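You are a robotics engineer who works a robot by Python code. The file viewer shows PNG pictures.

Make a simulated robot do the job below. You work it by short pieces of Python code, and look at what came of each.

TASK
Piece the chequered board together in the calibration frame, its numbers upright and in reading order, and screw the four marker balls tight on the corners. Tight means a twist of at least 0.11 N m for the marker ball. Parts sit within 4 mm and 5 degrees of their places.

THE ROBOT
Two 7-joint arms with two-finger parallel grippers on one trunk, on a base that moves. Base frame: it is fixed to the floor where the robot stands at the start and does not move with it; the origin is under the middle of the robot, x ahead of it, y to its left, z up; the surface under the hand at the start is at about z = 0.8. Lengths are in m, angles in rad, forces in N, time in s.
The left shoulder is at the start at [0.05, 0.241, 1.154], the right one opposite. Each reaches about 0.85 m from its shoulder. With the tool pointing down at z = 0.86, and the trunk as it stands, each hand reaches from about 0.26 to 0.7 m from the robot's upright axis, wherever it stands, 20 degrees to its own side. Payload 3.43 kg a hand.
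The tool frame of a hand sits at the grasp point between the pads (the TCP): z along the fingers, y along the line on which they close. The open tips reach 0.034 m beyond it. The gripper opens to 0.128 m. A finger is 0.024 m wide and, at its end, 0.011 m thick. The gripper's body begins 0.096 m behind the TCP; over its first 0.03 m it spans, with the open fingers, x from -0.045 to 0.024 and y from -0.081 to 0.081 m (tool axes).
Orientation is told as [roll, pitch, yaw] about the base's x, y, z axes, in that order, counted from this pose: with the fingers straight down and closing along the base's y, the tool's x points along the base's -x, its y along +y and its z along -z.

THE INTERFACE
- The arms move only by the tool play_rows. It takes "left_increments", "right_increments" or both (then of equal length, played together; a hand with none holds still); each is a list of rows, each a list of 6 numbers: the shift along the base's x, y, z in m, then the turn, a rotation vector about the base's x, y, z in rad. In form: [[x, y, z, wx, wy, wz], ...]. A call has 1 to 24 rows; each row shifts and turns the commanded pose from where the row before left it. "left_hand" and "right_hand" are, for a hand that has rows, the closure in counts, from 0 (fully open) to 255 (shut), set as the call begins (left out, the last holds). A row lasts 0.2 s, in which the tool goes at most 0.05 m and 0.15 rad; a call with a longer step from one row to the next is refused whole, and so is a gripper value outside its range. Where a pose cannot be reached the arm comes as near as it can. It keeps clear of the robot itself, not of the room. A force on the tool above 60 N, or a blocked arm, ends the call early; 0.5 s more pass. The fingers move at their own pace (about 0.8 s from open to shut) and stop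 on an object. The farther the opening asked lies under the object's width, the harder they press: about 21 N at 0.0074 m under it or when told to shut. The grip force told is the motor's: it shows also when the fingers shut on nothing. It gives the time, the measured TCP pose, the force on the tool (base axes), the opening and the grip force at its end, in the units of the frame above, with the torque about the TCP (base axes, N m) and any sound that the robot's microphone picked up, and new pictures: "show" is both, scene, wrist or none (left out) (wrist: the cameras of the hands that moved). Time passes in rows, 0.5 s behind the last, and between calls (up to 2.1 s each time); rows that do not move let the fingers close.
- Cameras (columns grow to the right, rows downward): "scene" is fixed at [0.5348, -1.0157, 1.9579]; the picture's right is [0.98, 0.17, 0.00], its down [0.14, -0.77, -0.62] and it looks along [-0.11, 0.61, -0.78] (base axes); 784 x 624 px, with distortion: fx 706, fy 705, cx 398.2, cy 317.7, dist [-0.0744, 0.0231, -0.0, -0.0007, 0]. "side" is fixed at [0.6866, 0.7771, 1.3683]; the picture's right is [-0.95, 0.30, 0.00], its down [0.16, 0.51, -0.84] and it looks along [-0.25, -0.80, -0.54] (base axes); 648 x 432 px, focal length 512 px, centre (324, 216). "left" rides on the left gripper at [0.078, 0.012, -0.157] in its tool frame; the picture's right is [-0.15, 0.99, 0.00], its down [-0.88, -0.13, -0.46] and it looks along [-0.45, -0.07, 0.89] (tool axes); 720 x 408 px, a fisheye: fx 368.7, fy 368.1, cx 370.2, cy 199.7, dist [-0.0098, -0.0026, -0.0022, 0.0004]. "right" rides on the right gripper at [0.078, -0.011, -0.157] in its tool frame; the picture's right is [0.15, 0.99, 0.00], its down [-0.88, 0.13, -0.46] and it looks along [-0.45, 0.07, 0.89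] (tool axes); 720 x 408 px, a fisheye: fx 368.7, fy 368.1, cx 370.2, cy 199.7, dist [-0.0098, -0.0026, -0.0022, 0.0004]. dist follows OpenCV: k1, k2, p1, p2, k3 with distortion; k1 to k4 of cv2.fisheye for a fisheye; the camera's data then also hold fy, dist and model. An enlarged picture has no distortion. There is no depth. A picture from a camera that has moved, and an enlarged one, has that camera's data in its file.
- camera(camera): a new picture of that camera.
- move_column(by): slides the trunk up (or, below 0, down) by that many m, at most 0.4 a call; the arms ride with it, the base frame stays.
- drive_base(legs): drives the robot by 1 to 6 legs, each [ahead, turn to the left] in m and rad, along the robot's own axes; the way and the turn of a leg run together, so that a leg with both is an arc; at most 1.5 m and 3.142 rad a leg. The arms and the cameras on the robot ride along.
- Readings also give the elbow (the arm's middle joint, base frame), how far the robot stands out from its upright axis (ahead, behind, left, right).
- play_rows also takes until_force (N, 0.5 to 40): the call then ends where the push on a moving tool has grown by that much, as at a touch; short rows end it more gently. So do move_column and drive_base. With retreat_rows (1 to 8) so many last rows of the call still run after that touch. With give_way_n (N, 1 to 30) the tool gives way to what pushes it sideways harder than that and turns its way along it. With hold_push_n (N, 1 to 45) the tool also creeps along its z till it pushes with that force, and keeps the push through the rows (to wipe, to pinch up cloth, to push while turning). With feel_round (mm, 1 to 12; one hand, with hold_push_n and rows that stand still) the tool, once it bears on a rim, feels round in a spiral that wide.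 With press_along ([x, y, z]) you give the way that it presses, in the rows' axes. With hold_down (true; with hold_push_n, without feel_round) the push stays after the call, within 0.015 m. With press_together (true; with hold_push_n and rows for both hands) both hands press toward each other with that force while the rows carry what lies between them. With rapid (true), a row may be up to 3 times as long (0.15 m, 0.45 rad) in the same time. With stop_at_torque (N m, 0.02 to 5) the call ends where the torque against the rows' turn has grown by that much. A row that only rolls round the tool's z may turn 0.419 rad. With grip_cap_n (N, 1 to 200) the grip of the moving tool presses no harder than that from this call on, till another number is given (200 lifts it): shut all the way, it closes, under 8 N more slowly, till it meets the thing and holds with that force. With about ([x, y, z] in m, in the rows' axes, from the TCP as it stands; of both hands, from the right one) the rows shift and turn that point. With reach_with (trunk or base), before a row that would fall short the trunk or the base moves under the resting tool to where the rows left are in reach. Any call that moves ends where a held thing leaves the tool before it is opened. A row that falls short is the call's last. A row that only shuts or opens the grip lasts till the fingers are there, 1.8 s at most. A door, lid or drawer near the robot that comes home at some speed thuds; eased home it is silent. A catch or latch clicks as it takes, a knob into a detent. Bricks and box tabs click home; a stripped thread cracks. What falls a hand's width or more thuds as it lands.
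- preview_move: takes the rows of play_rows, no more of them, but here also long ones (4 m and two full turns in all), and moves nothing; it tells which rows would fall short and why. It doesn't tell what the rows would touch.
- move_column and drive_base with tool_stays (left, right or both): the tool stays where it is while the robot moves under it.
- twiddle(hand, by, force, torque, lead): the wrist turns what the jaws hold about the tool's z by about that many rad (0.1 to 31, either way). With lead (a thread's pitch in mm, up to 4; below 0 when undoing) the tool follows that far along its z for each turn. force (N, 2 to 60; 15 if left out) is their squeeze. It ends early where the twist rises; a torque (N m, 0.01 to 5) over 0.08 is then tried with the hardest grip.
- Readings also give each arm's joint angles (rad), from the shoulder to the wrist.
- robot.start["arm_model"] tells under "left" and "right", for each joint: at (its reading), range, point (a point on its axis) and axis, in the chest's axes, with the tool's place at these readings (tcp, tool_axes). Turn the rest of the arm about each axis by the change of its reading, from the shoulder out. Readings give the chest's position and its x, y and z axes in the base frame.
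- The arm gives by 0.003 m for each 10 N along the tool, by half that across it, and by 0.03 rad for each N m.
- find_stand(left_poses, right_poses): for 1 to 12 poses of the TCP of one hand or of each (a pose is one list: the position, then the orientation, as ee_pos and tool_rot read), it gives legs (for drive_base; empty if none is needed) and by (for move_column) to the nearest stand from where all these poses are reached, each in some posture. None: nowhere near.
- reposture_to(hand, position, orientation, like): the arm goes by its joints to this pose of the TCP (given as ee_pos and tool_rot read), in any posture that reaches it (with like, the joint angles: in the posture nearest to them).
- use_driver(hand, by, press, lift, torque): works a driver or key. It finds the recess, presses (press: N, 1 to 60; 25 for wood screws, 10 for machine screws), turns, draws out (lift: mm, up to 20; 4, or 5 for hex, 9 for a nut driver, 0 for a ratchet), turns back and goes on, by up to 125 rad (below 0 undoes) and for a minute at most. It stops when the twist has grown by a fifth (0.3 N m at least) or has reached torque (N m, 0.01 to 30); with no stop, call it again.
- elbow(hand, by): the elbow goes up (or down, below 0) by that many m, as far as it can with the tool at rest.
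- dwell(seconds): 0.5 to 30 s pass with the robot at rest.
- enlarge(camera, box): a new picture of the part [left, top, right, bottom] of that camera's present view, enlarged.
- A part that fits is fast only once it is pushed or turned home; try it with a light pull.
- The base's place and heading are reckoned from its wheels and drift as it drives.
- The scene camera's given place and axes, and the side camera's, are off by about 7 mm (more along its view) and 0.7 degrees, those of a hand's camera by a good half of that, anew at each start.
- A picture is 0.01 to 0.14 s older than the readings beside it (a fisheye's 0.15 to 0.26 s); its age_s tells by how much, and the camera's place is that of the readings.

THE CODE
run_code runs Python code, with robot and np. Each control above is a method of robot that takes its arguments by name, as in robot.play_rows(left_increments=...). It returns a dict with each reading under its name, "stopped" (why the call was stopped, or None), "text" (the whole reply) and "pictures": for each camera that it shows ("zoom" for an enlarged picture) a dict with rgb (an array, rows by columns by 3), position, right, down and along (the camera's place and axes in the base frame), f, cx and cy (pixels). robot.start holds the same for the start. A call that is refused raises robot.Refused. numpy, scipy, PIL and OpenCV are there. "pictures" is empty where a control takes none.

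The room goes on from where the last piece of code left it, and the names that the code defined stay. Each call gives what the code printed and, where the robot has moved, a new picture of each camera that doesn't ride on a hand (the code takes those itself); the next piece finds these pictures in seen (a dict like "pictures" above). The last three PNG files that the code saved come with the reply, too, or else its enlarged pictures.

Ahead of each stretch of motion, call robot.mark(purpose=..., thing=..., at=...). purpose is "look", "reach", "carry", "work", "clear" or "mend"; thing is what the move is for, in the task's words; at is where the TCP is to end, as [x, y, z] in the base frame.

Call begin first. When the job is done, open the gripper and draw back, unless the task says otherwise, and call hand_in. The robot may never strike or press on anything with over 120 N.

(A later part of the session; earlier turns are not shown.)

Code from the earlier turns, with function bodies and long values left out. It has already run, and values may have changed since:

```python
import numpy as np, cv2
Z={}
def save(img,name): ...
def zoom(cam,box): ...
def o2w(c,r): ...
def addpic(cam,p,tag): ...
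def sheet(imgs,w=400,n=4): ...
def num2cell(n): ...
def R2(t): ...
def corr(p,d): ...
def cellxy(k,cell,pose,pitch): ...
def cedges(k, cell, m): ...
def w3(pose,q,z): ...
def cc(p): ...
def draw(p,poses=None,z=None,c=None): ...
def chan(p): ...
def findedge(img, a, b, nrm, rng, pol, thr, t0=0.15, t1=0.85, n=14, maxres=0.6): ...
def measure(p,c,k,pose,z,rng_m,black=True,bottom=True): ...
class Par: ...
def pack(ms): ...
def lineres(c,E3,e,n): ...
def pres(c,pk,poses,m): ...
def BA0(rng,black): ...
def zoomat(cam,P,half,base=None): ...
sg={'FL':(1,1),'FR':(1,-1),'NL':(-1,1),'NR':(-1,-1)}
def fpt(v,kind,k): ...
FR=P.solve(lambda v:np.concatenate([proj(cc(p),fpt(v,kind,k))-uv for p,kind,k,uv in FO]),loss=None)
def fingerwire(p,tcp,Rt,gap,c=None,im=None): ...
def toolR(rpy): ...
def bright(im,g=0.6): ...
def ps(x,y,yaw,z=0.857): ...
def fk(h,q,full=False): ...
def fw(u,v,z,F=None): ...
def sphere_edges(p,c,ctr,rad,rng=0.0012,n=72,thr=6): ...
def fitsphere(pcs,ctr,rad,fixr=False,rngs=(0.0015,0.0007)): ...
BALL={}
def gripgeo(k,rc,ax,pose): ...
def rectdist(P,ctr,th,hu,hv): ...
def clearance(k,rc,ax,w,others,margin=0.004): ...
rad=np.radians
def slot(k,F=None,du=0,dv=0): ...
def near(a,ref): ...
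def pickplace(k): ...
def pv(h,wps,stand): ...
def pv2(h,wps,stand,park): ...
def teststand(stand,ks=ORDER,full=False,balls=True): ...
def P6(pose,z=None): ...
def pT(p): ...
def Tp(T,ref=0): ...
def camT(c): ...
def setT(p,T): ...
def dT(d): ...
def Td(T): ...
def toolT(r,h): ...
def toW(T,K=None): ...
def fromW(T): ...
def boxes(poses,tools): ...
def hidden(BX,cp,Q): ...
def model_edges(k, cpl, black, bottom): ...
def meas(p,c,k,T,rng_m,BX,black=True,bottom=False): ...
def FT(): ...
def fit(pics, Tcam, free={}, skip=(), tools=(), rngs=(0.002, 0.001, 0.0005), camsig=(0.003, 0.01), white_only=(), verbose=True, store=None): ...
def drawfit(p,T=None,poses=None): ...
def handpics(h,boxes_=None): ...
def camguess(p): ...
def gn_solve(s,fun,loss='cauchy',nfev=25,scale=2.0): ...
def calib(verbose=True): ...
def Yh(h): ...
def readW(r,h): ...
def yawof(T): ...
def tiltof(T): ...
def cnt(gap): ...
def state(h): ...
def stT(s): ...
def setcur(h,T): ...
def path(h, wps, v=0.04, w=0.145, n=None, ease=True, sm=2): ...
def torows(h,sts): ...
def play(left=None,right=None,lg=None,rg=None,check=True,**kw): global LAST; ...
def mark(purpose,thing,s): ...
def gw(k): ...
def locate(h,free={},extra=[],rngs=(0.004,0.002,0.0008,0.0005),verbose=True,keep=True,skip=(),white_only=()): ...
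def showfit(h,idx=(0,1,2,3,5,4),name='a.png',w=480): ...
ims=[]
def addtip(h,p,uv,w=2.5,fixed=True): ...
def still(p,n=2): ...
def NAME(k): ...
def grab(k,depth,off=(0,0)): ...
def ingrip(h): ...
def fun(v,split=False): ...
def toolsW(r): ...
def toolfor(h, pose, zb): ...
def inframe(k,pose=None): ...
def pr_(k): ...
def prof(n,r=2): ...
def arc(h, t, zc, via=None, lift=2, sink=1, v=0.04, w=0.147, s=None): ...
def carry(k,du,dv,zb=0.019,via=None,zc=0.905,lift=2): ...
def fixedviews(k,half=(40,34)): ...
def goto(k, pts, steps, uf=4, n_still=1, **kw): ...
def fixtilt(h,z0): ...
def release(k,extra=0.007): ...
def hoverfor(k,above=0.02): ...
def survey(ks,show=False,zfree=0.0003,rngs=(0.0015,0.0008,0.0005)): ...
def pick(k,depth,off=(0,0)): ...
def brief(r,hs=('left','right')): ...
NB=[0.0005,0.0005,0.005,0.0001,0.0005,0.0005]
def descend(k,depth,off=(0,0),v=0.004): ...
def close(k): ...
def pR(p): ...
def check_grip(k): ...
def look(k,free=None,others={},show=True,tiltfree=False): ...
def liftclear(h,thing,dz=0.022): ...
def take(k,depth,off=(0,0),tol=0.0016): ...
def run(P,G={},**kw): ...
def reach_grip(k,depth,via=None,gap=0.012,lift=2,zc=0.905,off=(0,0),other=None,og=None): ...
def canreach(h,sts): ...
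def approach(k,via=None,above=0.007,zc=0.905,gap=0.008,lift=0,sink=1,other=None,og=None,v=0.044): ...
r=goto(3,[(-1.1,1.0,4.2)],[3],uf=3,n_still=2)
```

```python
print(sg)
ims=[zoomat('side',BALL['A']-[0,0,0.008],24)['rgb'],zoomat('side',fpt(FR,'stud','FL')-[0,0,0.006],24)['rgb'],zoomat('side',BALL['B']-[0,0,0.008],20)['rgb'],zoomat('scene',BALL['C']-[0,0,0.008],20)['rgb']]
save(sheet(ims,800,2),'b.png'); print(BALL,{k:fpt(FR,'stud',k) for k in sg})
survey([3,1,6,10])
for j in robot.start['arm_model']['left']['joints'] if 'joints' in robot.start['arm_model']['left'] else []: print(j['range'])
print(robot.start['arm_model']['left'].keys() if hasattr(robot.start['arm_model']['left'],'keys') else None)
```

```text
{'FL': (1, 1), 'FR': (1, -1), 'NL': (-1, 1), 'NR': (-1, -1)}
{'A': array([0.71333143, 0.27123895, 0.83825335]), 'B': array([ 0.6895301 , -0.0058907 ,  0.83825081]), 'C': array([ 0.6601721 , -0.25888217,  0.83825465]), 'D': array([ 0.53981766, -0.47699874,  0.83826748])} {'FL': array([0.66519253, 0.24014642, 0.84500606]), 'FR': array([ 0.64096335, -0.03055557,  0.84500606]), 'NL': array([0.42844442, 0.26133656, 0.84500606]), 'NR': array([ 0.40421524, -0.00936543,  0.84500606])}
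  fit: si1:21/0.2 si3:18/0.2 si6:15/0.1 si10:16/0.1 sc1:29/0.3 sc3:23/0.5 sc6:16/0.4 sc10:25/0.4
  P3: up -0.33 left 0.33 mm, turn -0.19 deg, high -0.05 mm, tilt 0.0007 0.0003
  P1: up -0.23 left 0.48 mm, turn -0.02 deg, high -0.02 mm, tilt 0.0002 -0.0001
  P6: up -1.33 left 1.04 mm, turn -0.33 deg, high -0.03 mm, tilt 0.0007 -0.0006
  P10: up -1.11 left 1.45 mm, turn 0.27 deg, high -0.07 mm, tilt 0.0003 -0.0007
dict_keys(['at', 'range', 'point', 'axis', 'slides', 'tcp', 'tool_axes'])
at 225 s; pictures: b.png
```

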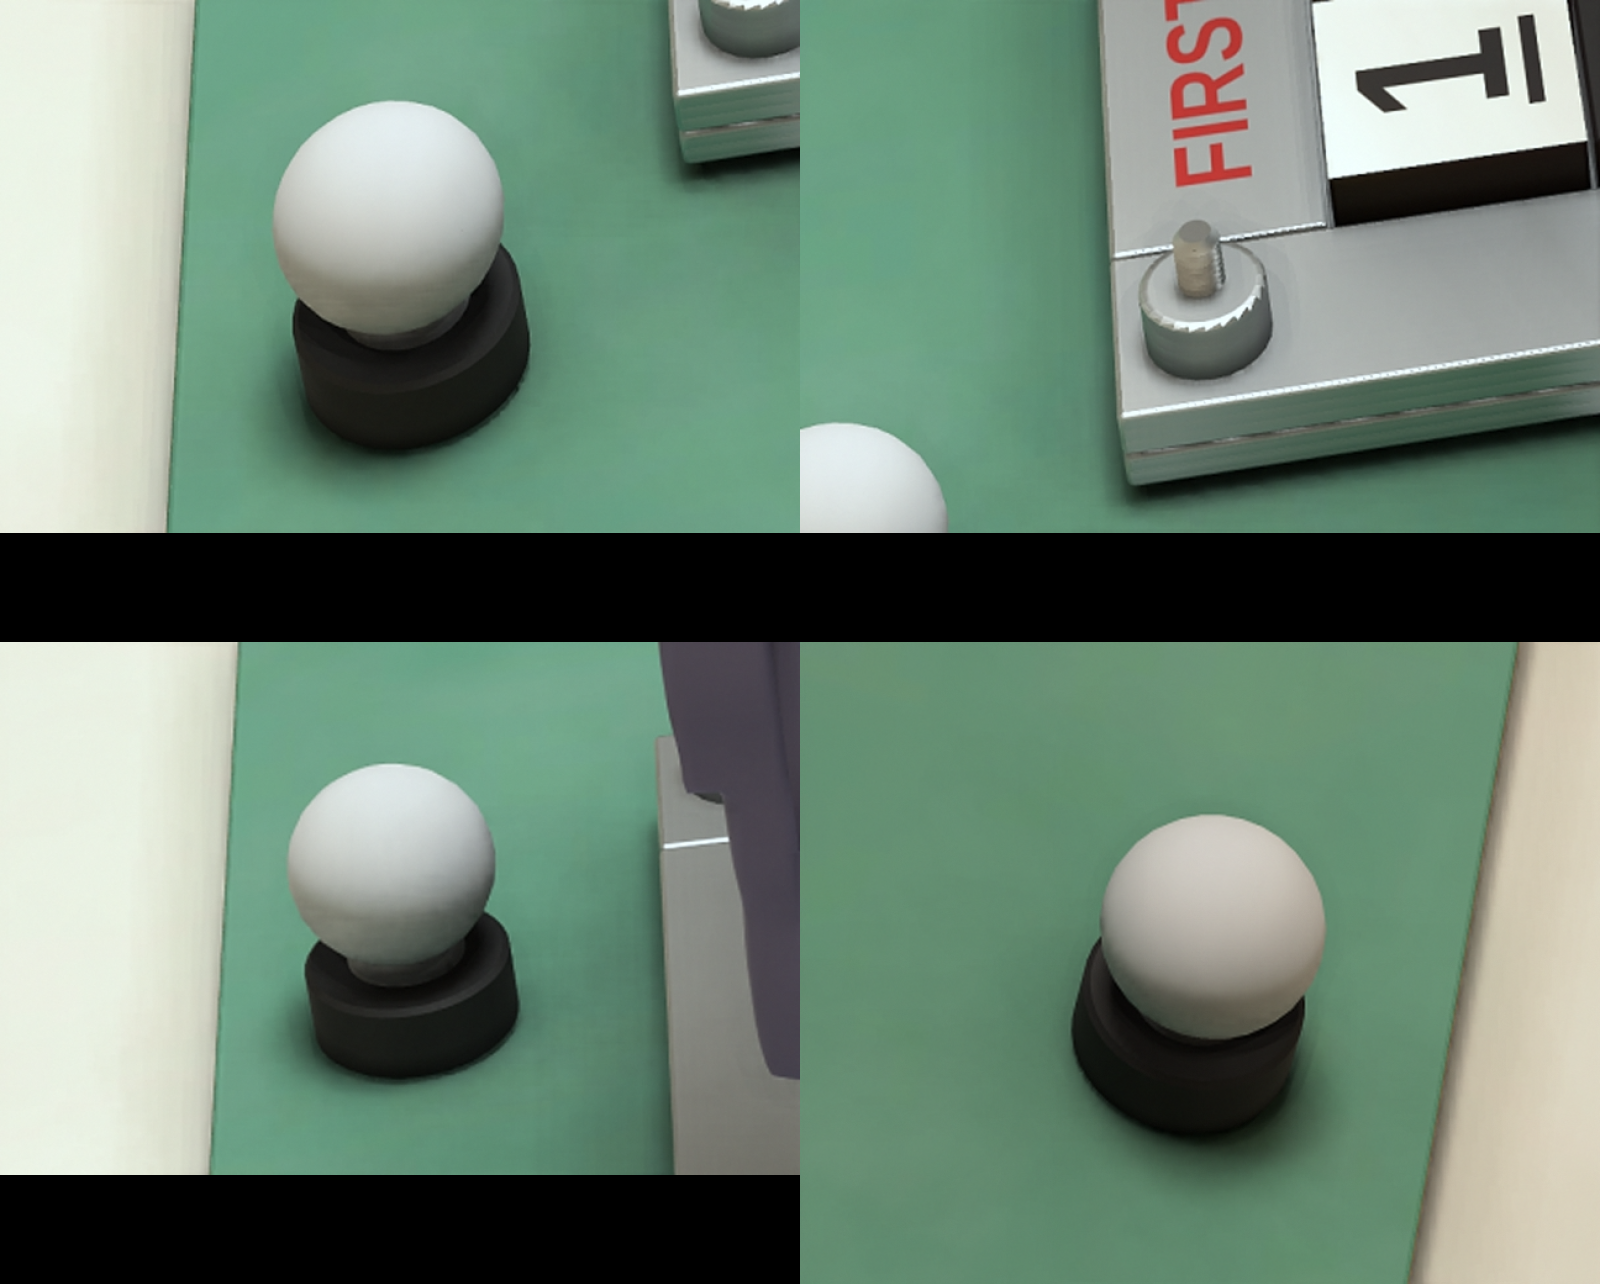

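```python
print(np.round(robot.start['arm_model']['left']['range'],2).tolist(), np.round(robot.start['arm_model']['right']['range'],2).tolist())
ok=take(4,0.0037,tol=0.0012); print(ok)
for yw in (230,250,265):
    tA=np.r_[BALL['A'][:2],BALL['A'][2]+0.034+0.016,rad(yw),0,0]
    a=arc('left',tA,0.91,lift=0,sink=2,v=0.04); print(yw,len(a),canreach('left',a)[:200])
```

```text
[[-1.15, 2.97], [-0.4, 2.57], [-2.57, 2.57], [0.03, 2.51], [-2.86, 2.86], [-2.01, 2.01], [-3.0, 3.0]] [[-1.15, 2.97], [-0.4, 2.57], [-2.57, 2.57], [0.03, 2.51], [-2.86, 2.86], [-2.01, 2.01], [-3.0, 3.0]]
 R t=225.8 read [ 0.6141 -0.5392  0.8579] dev [1.5 0.8 0.2] F(up,left,z) [-0.1 -0.   0.7] Tq [-0.03, 0.02, 0.0] gap 0.0754 0.1 q [ 1.3  1.3 -1.3  1.1 -1.6  1.5  1.3]
 right at [ 0.6131 -0.5399  0.8584 -4.5881 -0.0002  0.0026] vs cmd mm [0.55 0.13 0.76] rot [-0.0007  0.0037  0.0022] sd [0.05 0.04 0.1  1.16 1.08 0.77]
  in grip: x 0.06 y 0.48 depth 2.94 mm, yaw 0.0022, tilt [-0.0001  0.0026]
 R t=226.8 read [ 0.6141 -0.5392  0.8577] dev [ 1.   0.6 -0.7] F(up,left,z) [-0.2  0.3 -0.3] Tq [0.01, -0.01, 0.01] gap 0.0666 19.2 q [ 1.3  1.3 -1.3  1.1 -1.6  1.5  1.3]
  fit: ri4:11/0.3 si4:4/0.3 sc4:5/0.2
 right at [ 0.6131 -0.5399  0.8576 -4.5878 -0.0008  0.0036] vs cmd mm [-0.01 -0.04 -0.75] rot [-0.0006  0.0011  0.0003] sd [0.08 0.06 0.19 1.15 1.25 1.05]
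  in grip: x 0.10 y -0.03 depth 3.68 mm, yaw 0.0025, tilt [0.0003 0.0011]
True
230 21 every row is in reach
250 23 every row is in reach
Traceback (most recent call last):
  File "code89", line 5, in <module>
    a=arc('left',tA,0.91,lift=0,sink=2,v=0.04); print(yw,len(a),canreach('left',a)[:200])
                                                                ~~~~~~~~^^^^^^^^^^
  File "code58", line 4, in canreach
    rows=torows(h,sts); return robot.preview_move(**{h+'_increments':rows})['text']
                               ~~~~~~~~~~~~~~~~~~^^^^^^^^^^^^^^^^^^^^^^^^^^
Refused: the rows must be a list of 1 to 24 entries
at 227 s; pictures: scene, side, 1338_zoom.png, 1339_zoom.png, 1340_zoom.png
```

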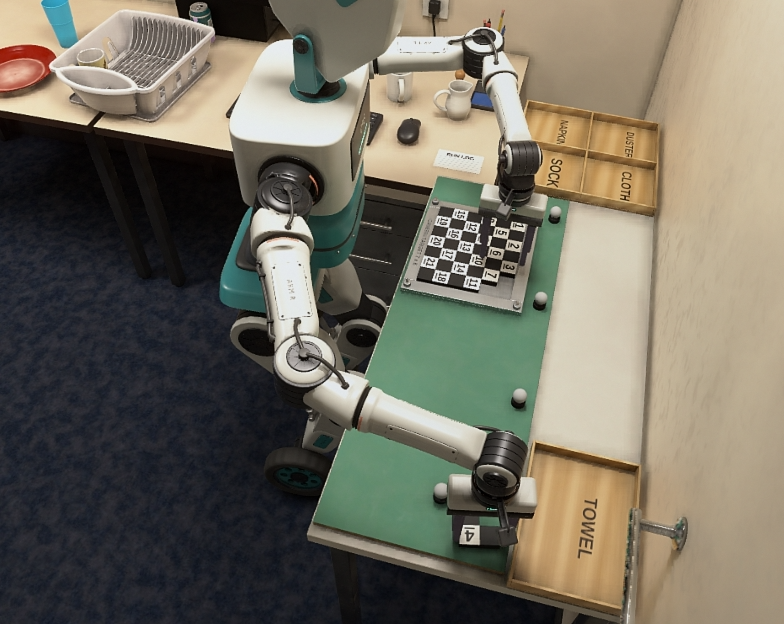

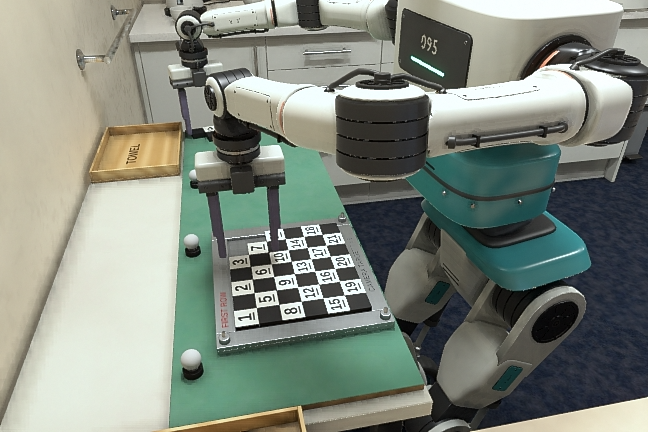

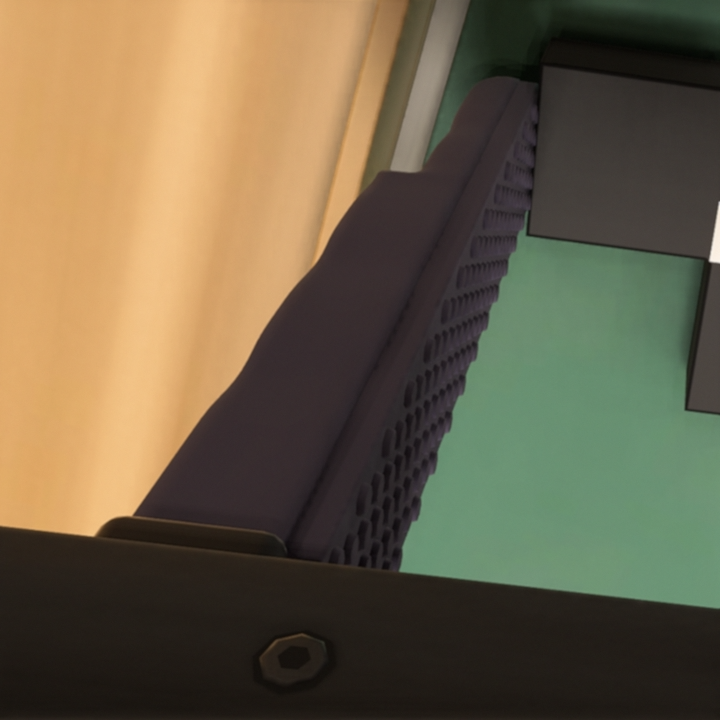

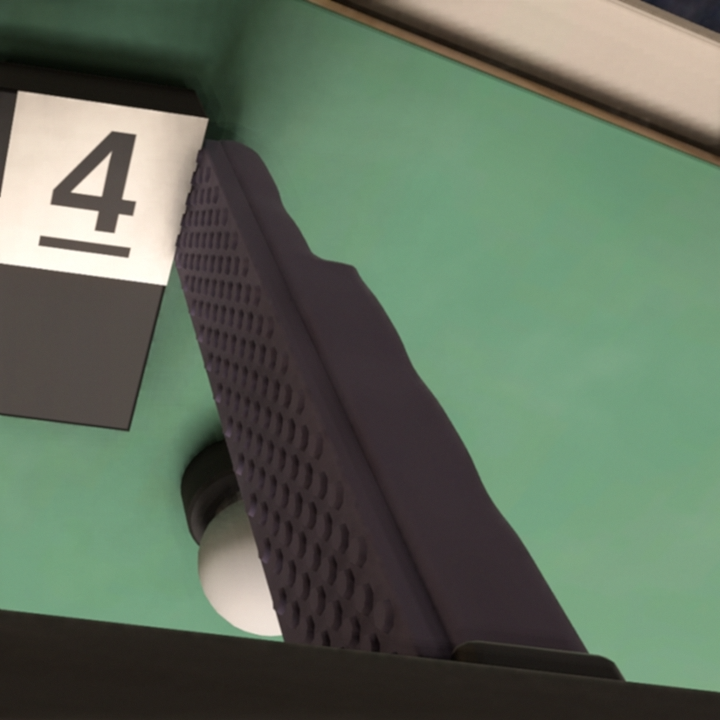

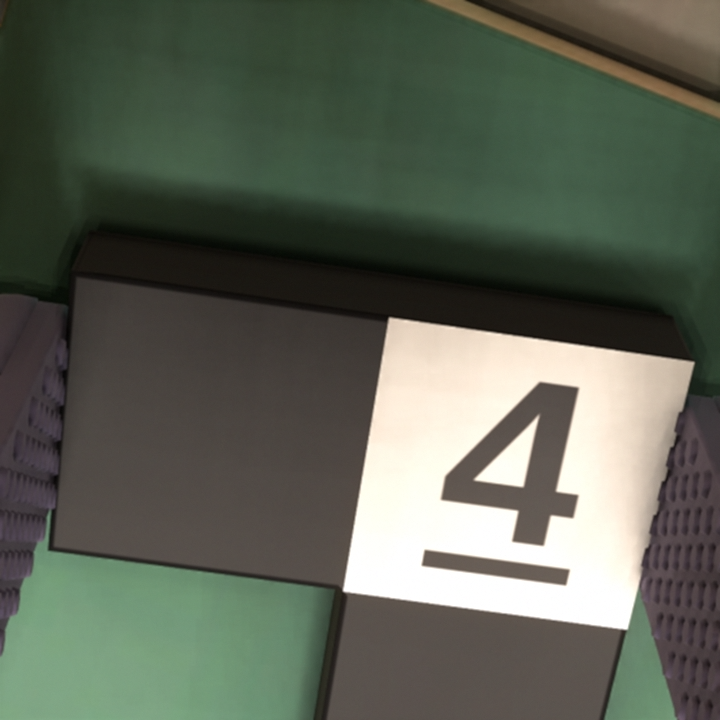

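```python
tA=np.r_[BALL['A'][:2],BALL['A'][2]+0.034+0.017,rad(240),0,0]
pl=arc('left',tA,0.91,lift=0,sink=1,v=0.04)
t4=toolfor('right',slot(4,du=0.0012,dv=-0.0014),0.019); mark('carry',NAME(4),t4)
pr4=arc('right',t4,0.910,via=(0.597,-0.27),lift=3,sink=2,v=0.042); print(len(pl),len(pr4))
r=run({'left':still(pl,2),'right':still(pr4,3)},{'left':0.039}); print(r['stopped'])
look(4,others={3:NB,10:NB})
```

```text
21 21
 L t=231.8 read [0.7137 0.2726 0.8883] dev [ 0.4  1.3 -1. ] F(up,left,z) [-0.2  0.2  0.8] Tq [-0.02, 0.01, -0.04] gap 0.0389 0.2 q [ 1.7  0.5 -1.8  1.2 -1.4  1.4  1.7]
 R t=231.8 read [0.6136 0.0208 0.8853] dev [ 0.5 -0.5  0.6] F(up,left,z) [ 0.8  0.3 -1. ] Tq [0.0, 0.01, 0.0] gap 0.0666 19.0 q [ 1.4  0.4 -1.4  1.6 -1.8  1.7  1.4]
None
  fit: ri1:13/0.3 ri3:10/0.3 ri6:5/0.4 ri8:1/0.1 riF:14/0.3 ri4:11/0.3 ri9:3/2.1 ri10:6/0.1 ri14:1/0.3 si3:3/0.2 si4:4/0.3 si10:8/0.1 sc3:2/0.8 sc4:1/0.3
 right at [ 0.6127  0.0196  0.885  -3.2322  0.0032 -0.0022] vs cmd mm [-0.42 -1.59  0.32] rot [ 0.0043 -0.002  -0.0038] sd [0.05 0.07 0.09 0.56 0.7  0.34]
  in grip: x -0.09 y -0.02 depth 3.27 mm, yaw 0.0010, tilt [0.0003 0.0011]
  P4: up 0.76 left -2.87 mm, turn -0.13 deg, high 18.86 mm, tilt 0.0043 -0.0020
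  P3: up -0.30 left 0.38 mm, turn -0.21 deg, high -0.01 mm, tilt 0.0007 0.0004
  P10: up -1.12 left 1.46 mm, turn 0.27 deg, high -0.03 mm, tilt 0.0002 -0.0007
at 232 s; pictures: scene, side, a.png
```

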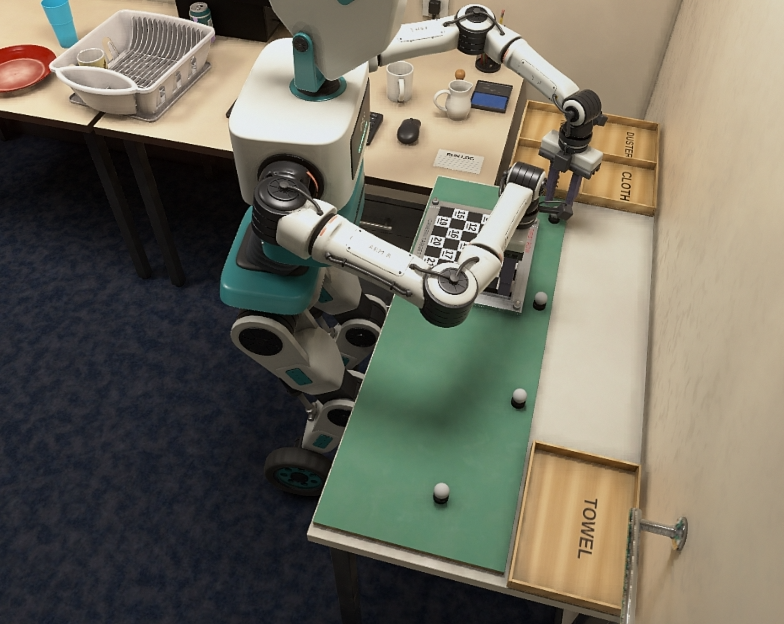

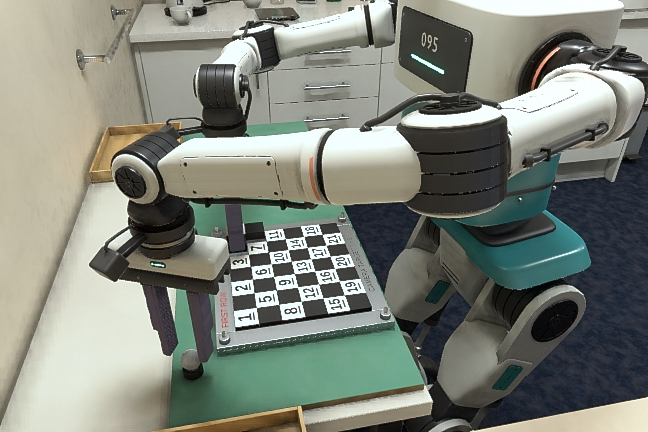

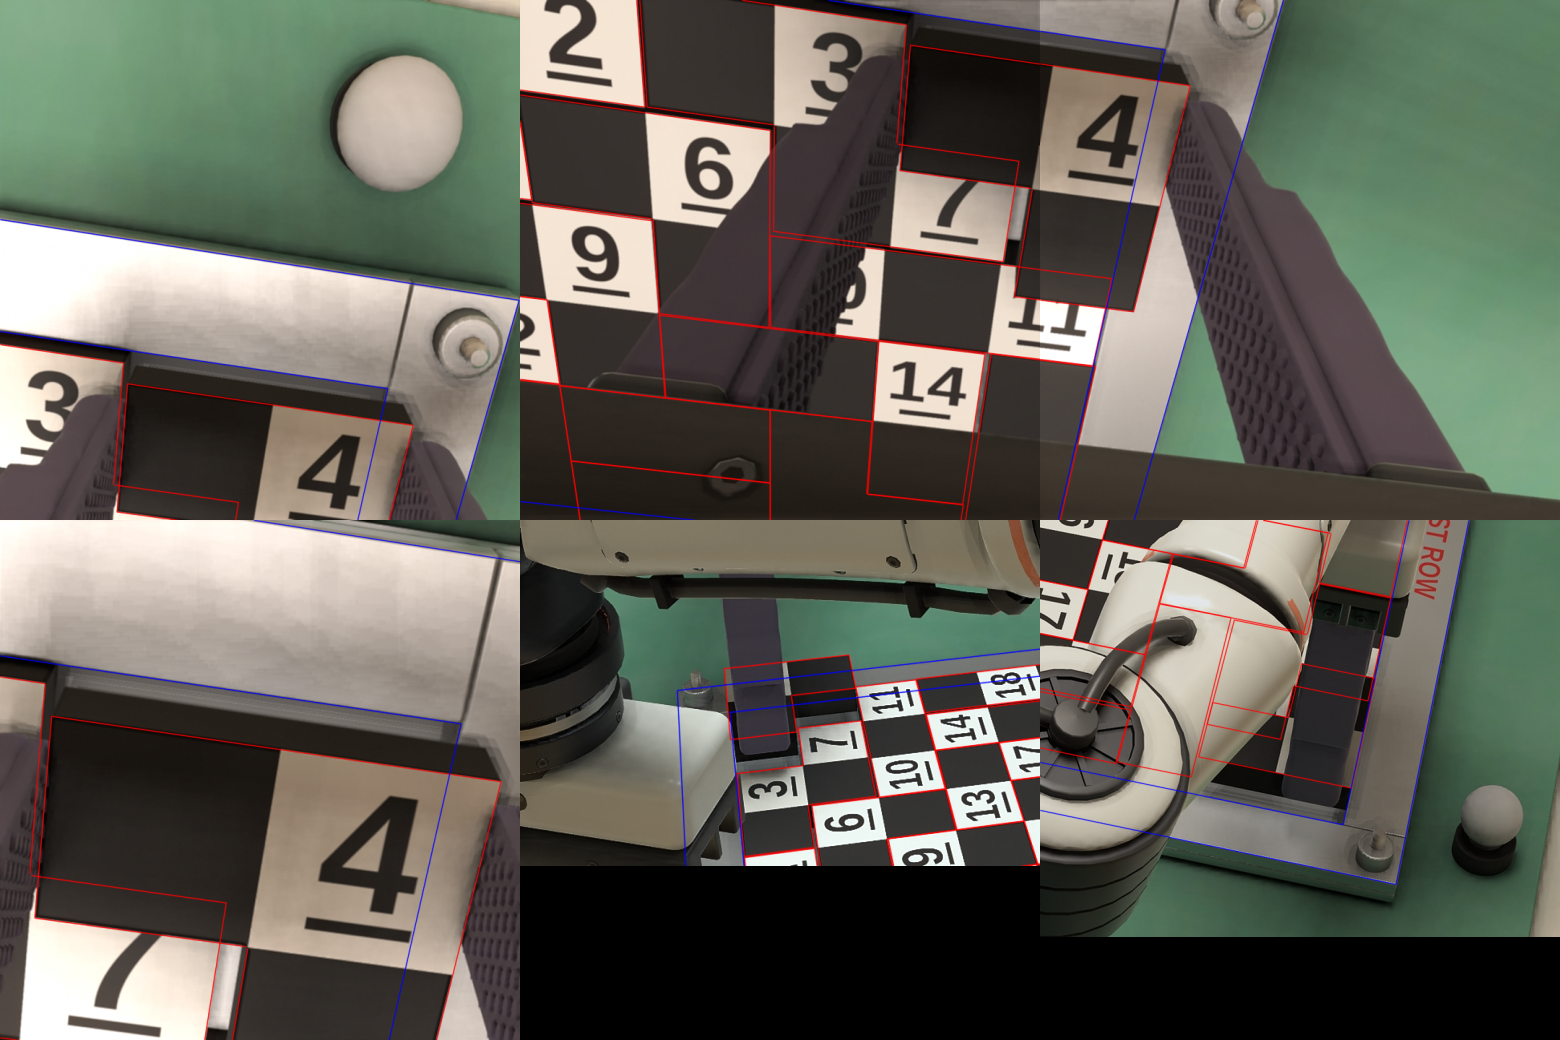

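```python
r=goto(4,[(0.7,-1.0,12.5),(-0.7,0.7,8.7)],[3,3],uf=3,n_still=2); print(r['stopped'])
look(4,others={3:NB,10:NB})
```

```text
R t=233.6 read [0.6123 0.0238 0.8747] dev [ 0.7  0.3 -0.2] F(up,left,z) [-0.5 -0.2 -0.4] Tq [0.01, 0.02, -0.02] gap 0.0666 19.1 q [ 1.3  0.4 -1.4  1.6 -1.8  1.6  1.4]
None
  fit: ri1:11/0.4 ri3:10/0.2 ri6:5/0.3 riF:14/0.4 ri4:11/0.4 ri9:3/2.6 ri10:5/0.1 ri14:1/0.1 si3:3/0.3 si4:3/0.4 si10:8/0.1 sc3:1/0.1 sc4:3/0.8
 right at [ 0.6118  0.0236  0.8751 -3.2339 -0.0033  0.002 ] vs cmd mm [0.2  0.13 0.3 ] rot [-0.0022  0.0022 -0.004 ] sd [0.05 0.06 0.08 0.57 0.73 0.37]
  in grip: x -0.17 y -0.00 depth 3.10 mm, yaw 0.0008, tilt [0.0003 0.0011]
  P4: up -0.68 left 0.80 mm, turn -0.22 deg, high 8.86 mm, tilt -0.0022 0.0022
  P3: up -0.38 left 0.35 mm, turn -0.25 deg, high -0.01 mm, tilt 0.0007 0.0004
  P10: up -1.13 left 1.46 mm, turn 0.24 deg, high -0.05 mm, tilt 0.0003 -0.0007
at 234 s; pictures: scene, side, a.png
```

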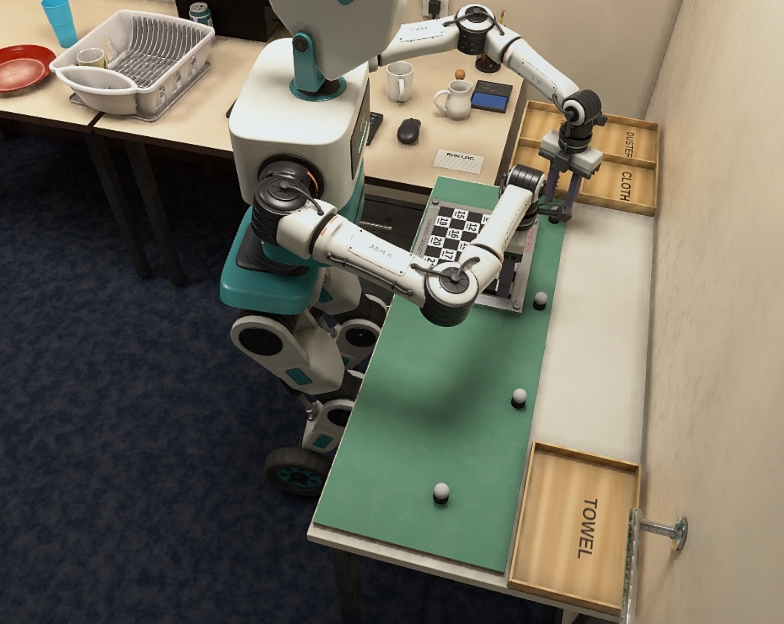

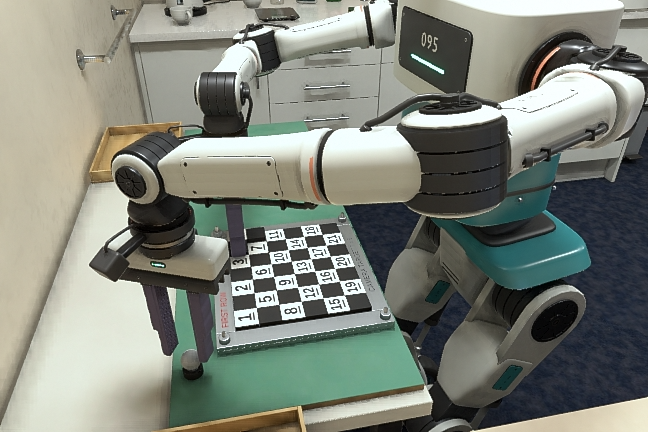

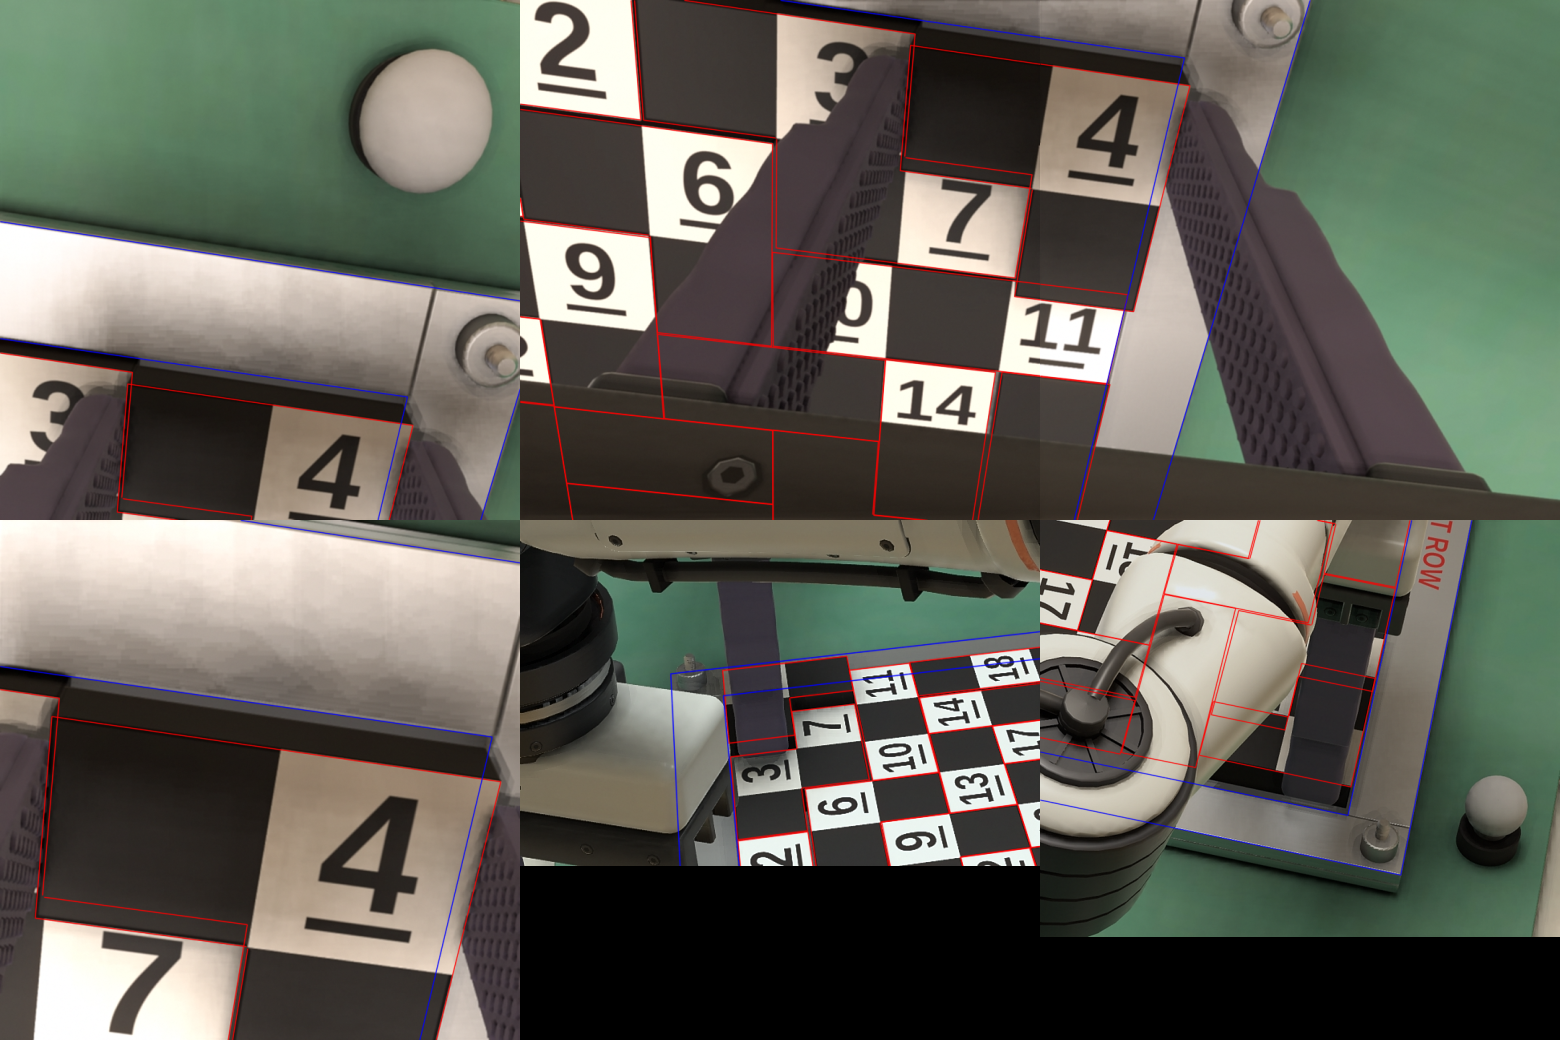

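```python
r=goto(4,[(-0.7,0.8,4.2)],[3],uf=3,n_still=2); print(r['stopped'])
look(4,others={3:NB,10:NB})
```

```text
R t=234.8 read [0.6114 0.0239 0.8709] dev [-0.3  0.3  0.4] F(up,left,z) [ 1.3  0.3 -0.7] Tq [0.0, 0.01, 0.0] gap 0.0666 18.9 q [ 1.3  0.4 -1.4  1.6 -1.8  1.6  1.4]
None
  fit: ri1:11/0.4 ri3:10/0.2 ri6:5/0.1 riF:15/0.4 ri4:11/0.2 ri9:4/2.8 ri10:5/0.1 ri14:1/0.1 si3:3/0.1 si4:1/0.9 si10:8/0.1 sc3:1/0.6 sc4:2/0.9
 right at [ 0.6124  0.0237  0.8708 -3.2329 -0.0027  0.0024] vs cmd mm [0.69 0.08 0.28] rot [-0.0016  0.0026 -0.0028] sd [0.05 0.06 0.08 0.55 0.72 0.38]
  in grip: x -0.07 y -0.02 depth 3.31 mm, yaw 0.0014, tilt [0.0003 0.0011]
  P4: up -0.01 left 0.94 mm, turn -0.19 deg, high 4.74 mm, tilt -0.0016 0.0026
  P3: up -0.34 left 0.64 mm, turn -0.25 deg, high 0.00 mm, tilt 0.0007 0.0004
  P10: up -1.12 left 1.44 mm, turn 0.25 deg, high -0.06 mm, tilt 0.0003 -0.0007
at 235 s; pictures: scene, side, a.png
```

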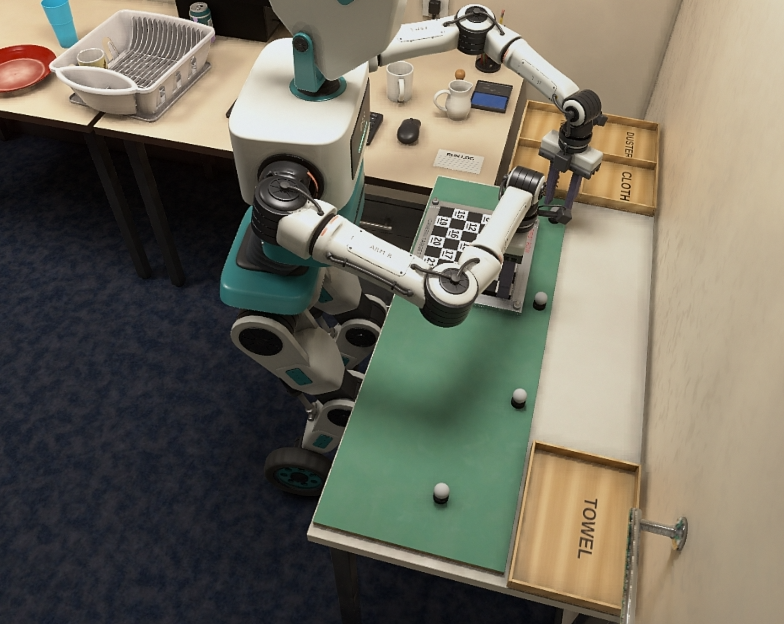

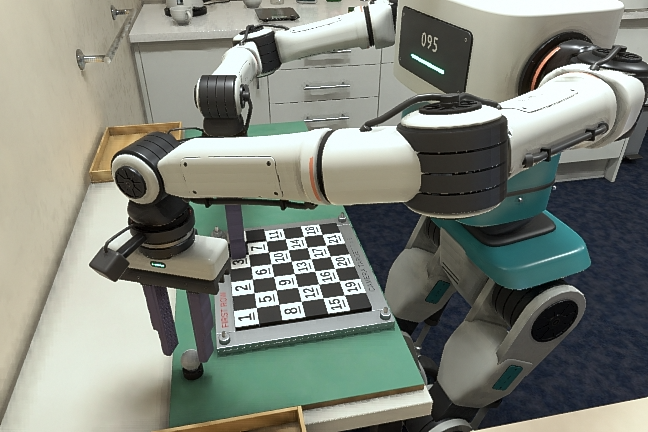

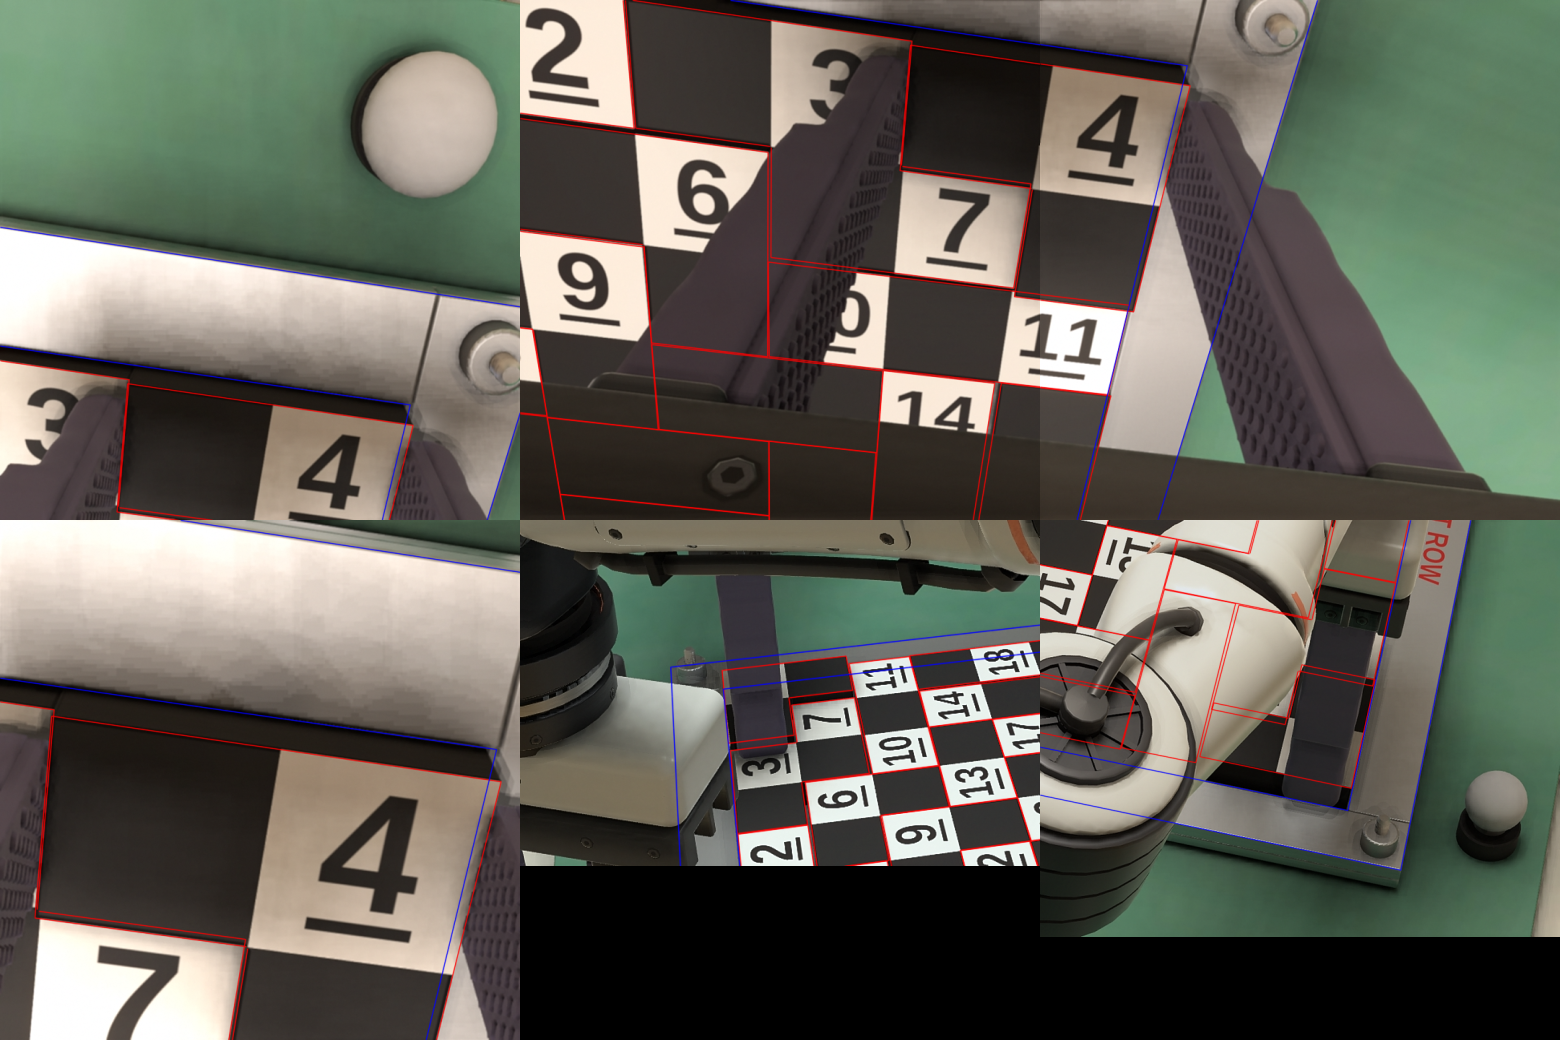

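```python
release(4); liftclear('right',NAME(4))
locate('right',free={k:[0.001,0.001,0.015,0.002,0.02,0.02] for k in(4,3)},extra=fixedviews(4),rngs=(0.003,0.0015,0.0007,0.0005)); pr_(4); pr_(3)
pics,T,_=Z['last','right']; save(sheet([drawfit(pics[i],T) for i in(1,3,4,5)],600,2),'a.png')
```

```text
R t=235.8 read [0.6115 0.0238 0.8711] dev [-0.9  0.1  0.4] F(up,left,z) [ 0.3 -0.2  0. ] Tq [-0.01, 0.0, 0.03] gap 0.0744 0.0 q [ 1.3  0.4 -1.4  1.6 -1.8  1.6  1.3]
 R t=236.6 read [0.6118 0.0244 0.8933] dev [-0.6  0.7  0.5] F(up,left,z) [0.4 0.2 0. ] Tq [0.01, -0.02, 0.0] gap 0.0744 0.0 q [ 1.4  0.4 -1.4  1.6 -1.7  1.7  1.4]
  fit: ri1:15/0.4 ri3:19/0.2 ri6:4/0.3 ri8:1/0.0 riF:17/0.3 ri4:12/0.2 ri9:2/1.5 ri10:6/0.4 ri12:1/0.3 ri14:3/0.7 si3:3/0.2 sc3:2/0.8 sc4:2/0.8
 right at [ 0.6126  0.0237  0.889  -3.2244 -0.0018  0.0015] vs cmd mm [ 0.2  -0.   -3.76] rot [ 0.0009 -0.0009  0.0084] sd [0.06 0.06 0.07 0.54 0.73 0.35]
  P4: up -0.05 left 0.84 mm, turn 0.22 deg, high -0.37 mm, tilt 0.0032 0.0041
  P3: up -0.39 left 0.65 mm, turn -0.19 deg, high -0.08 mm, tilt 0.0019 0.0036
at 237 s; pictures: scene, side, a.png
```

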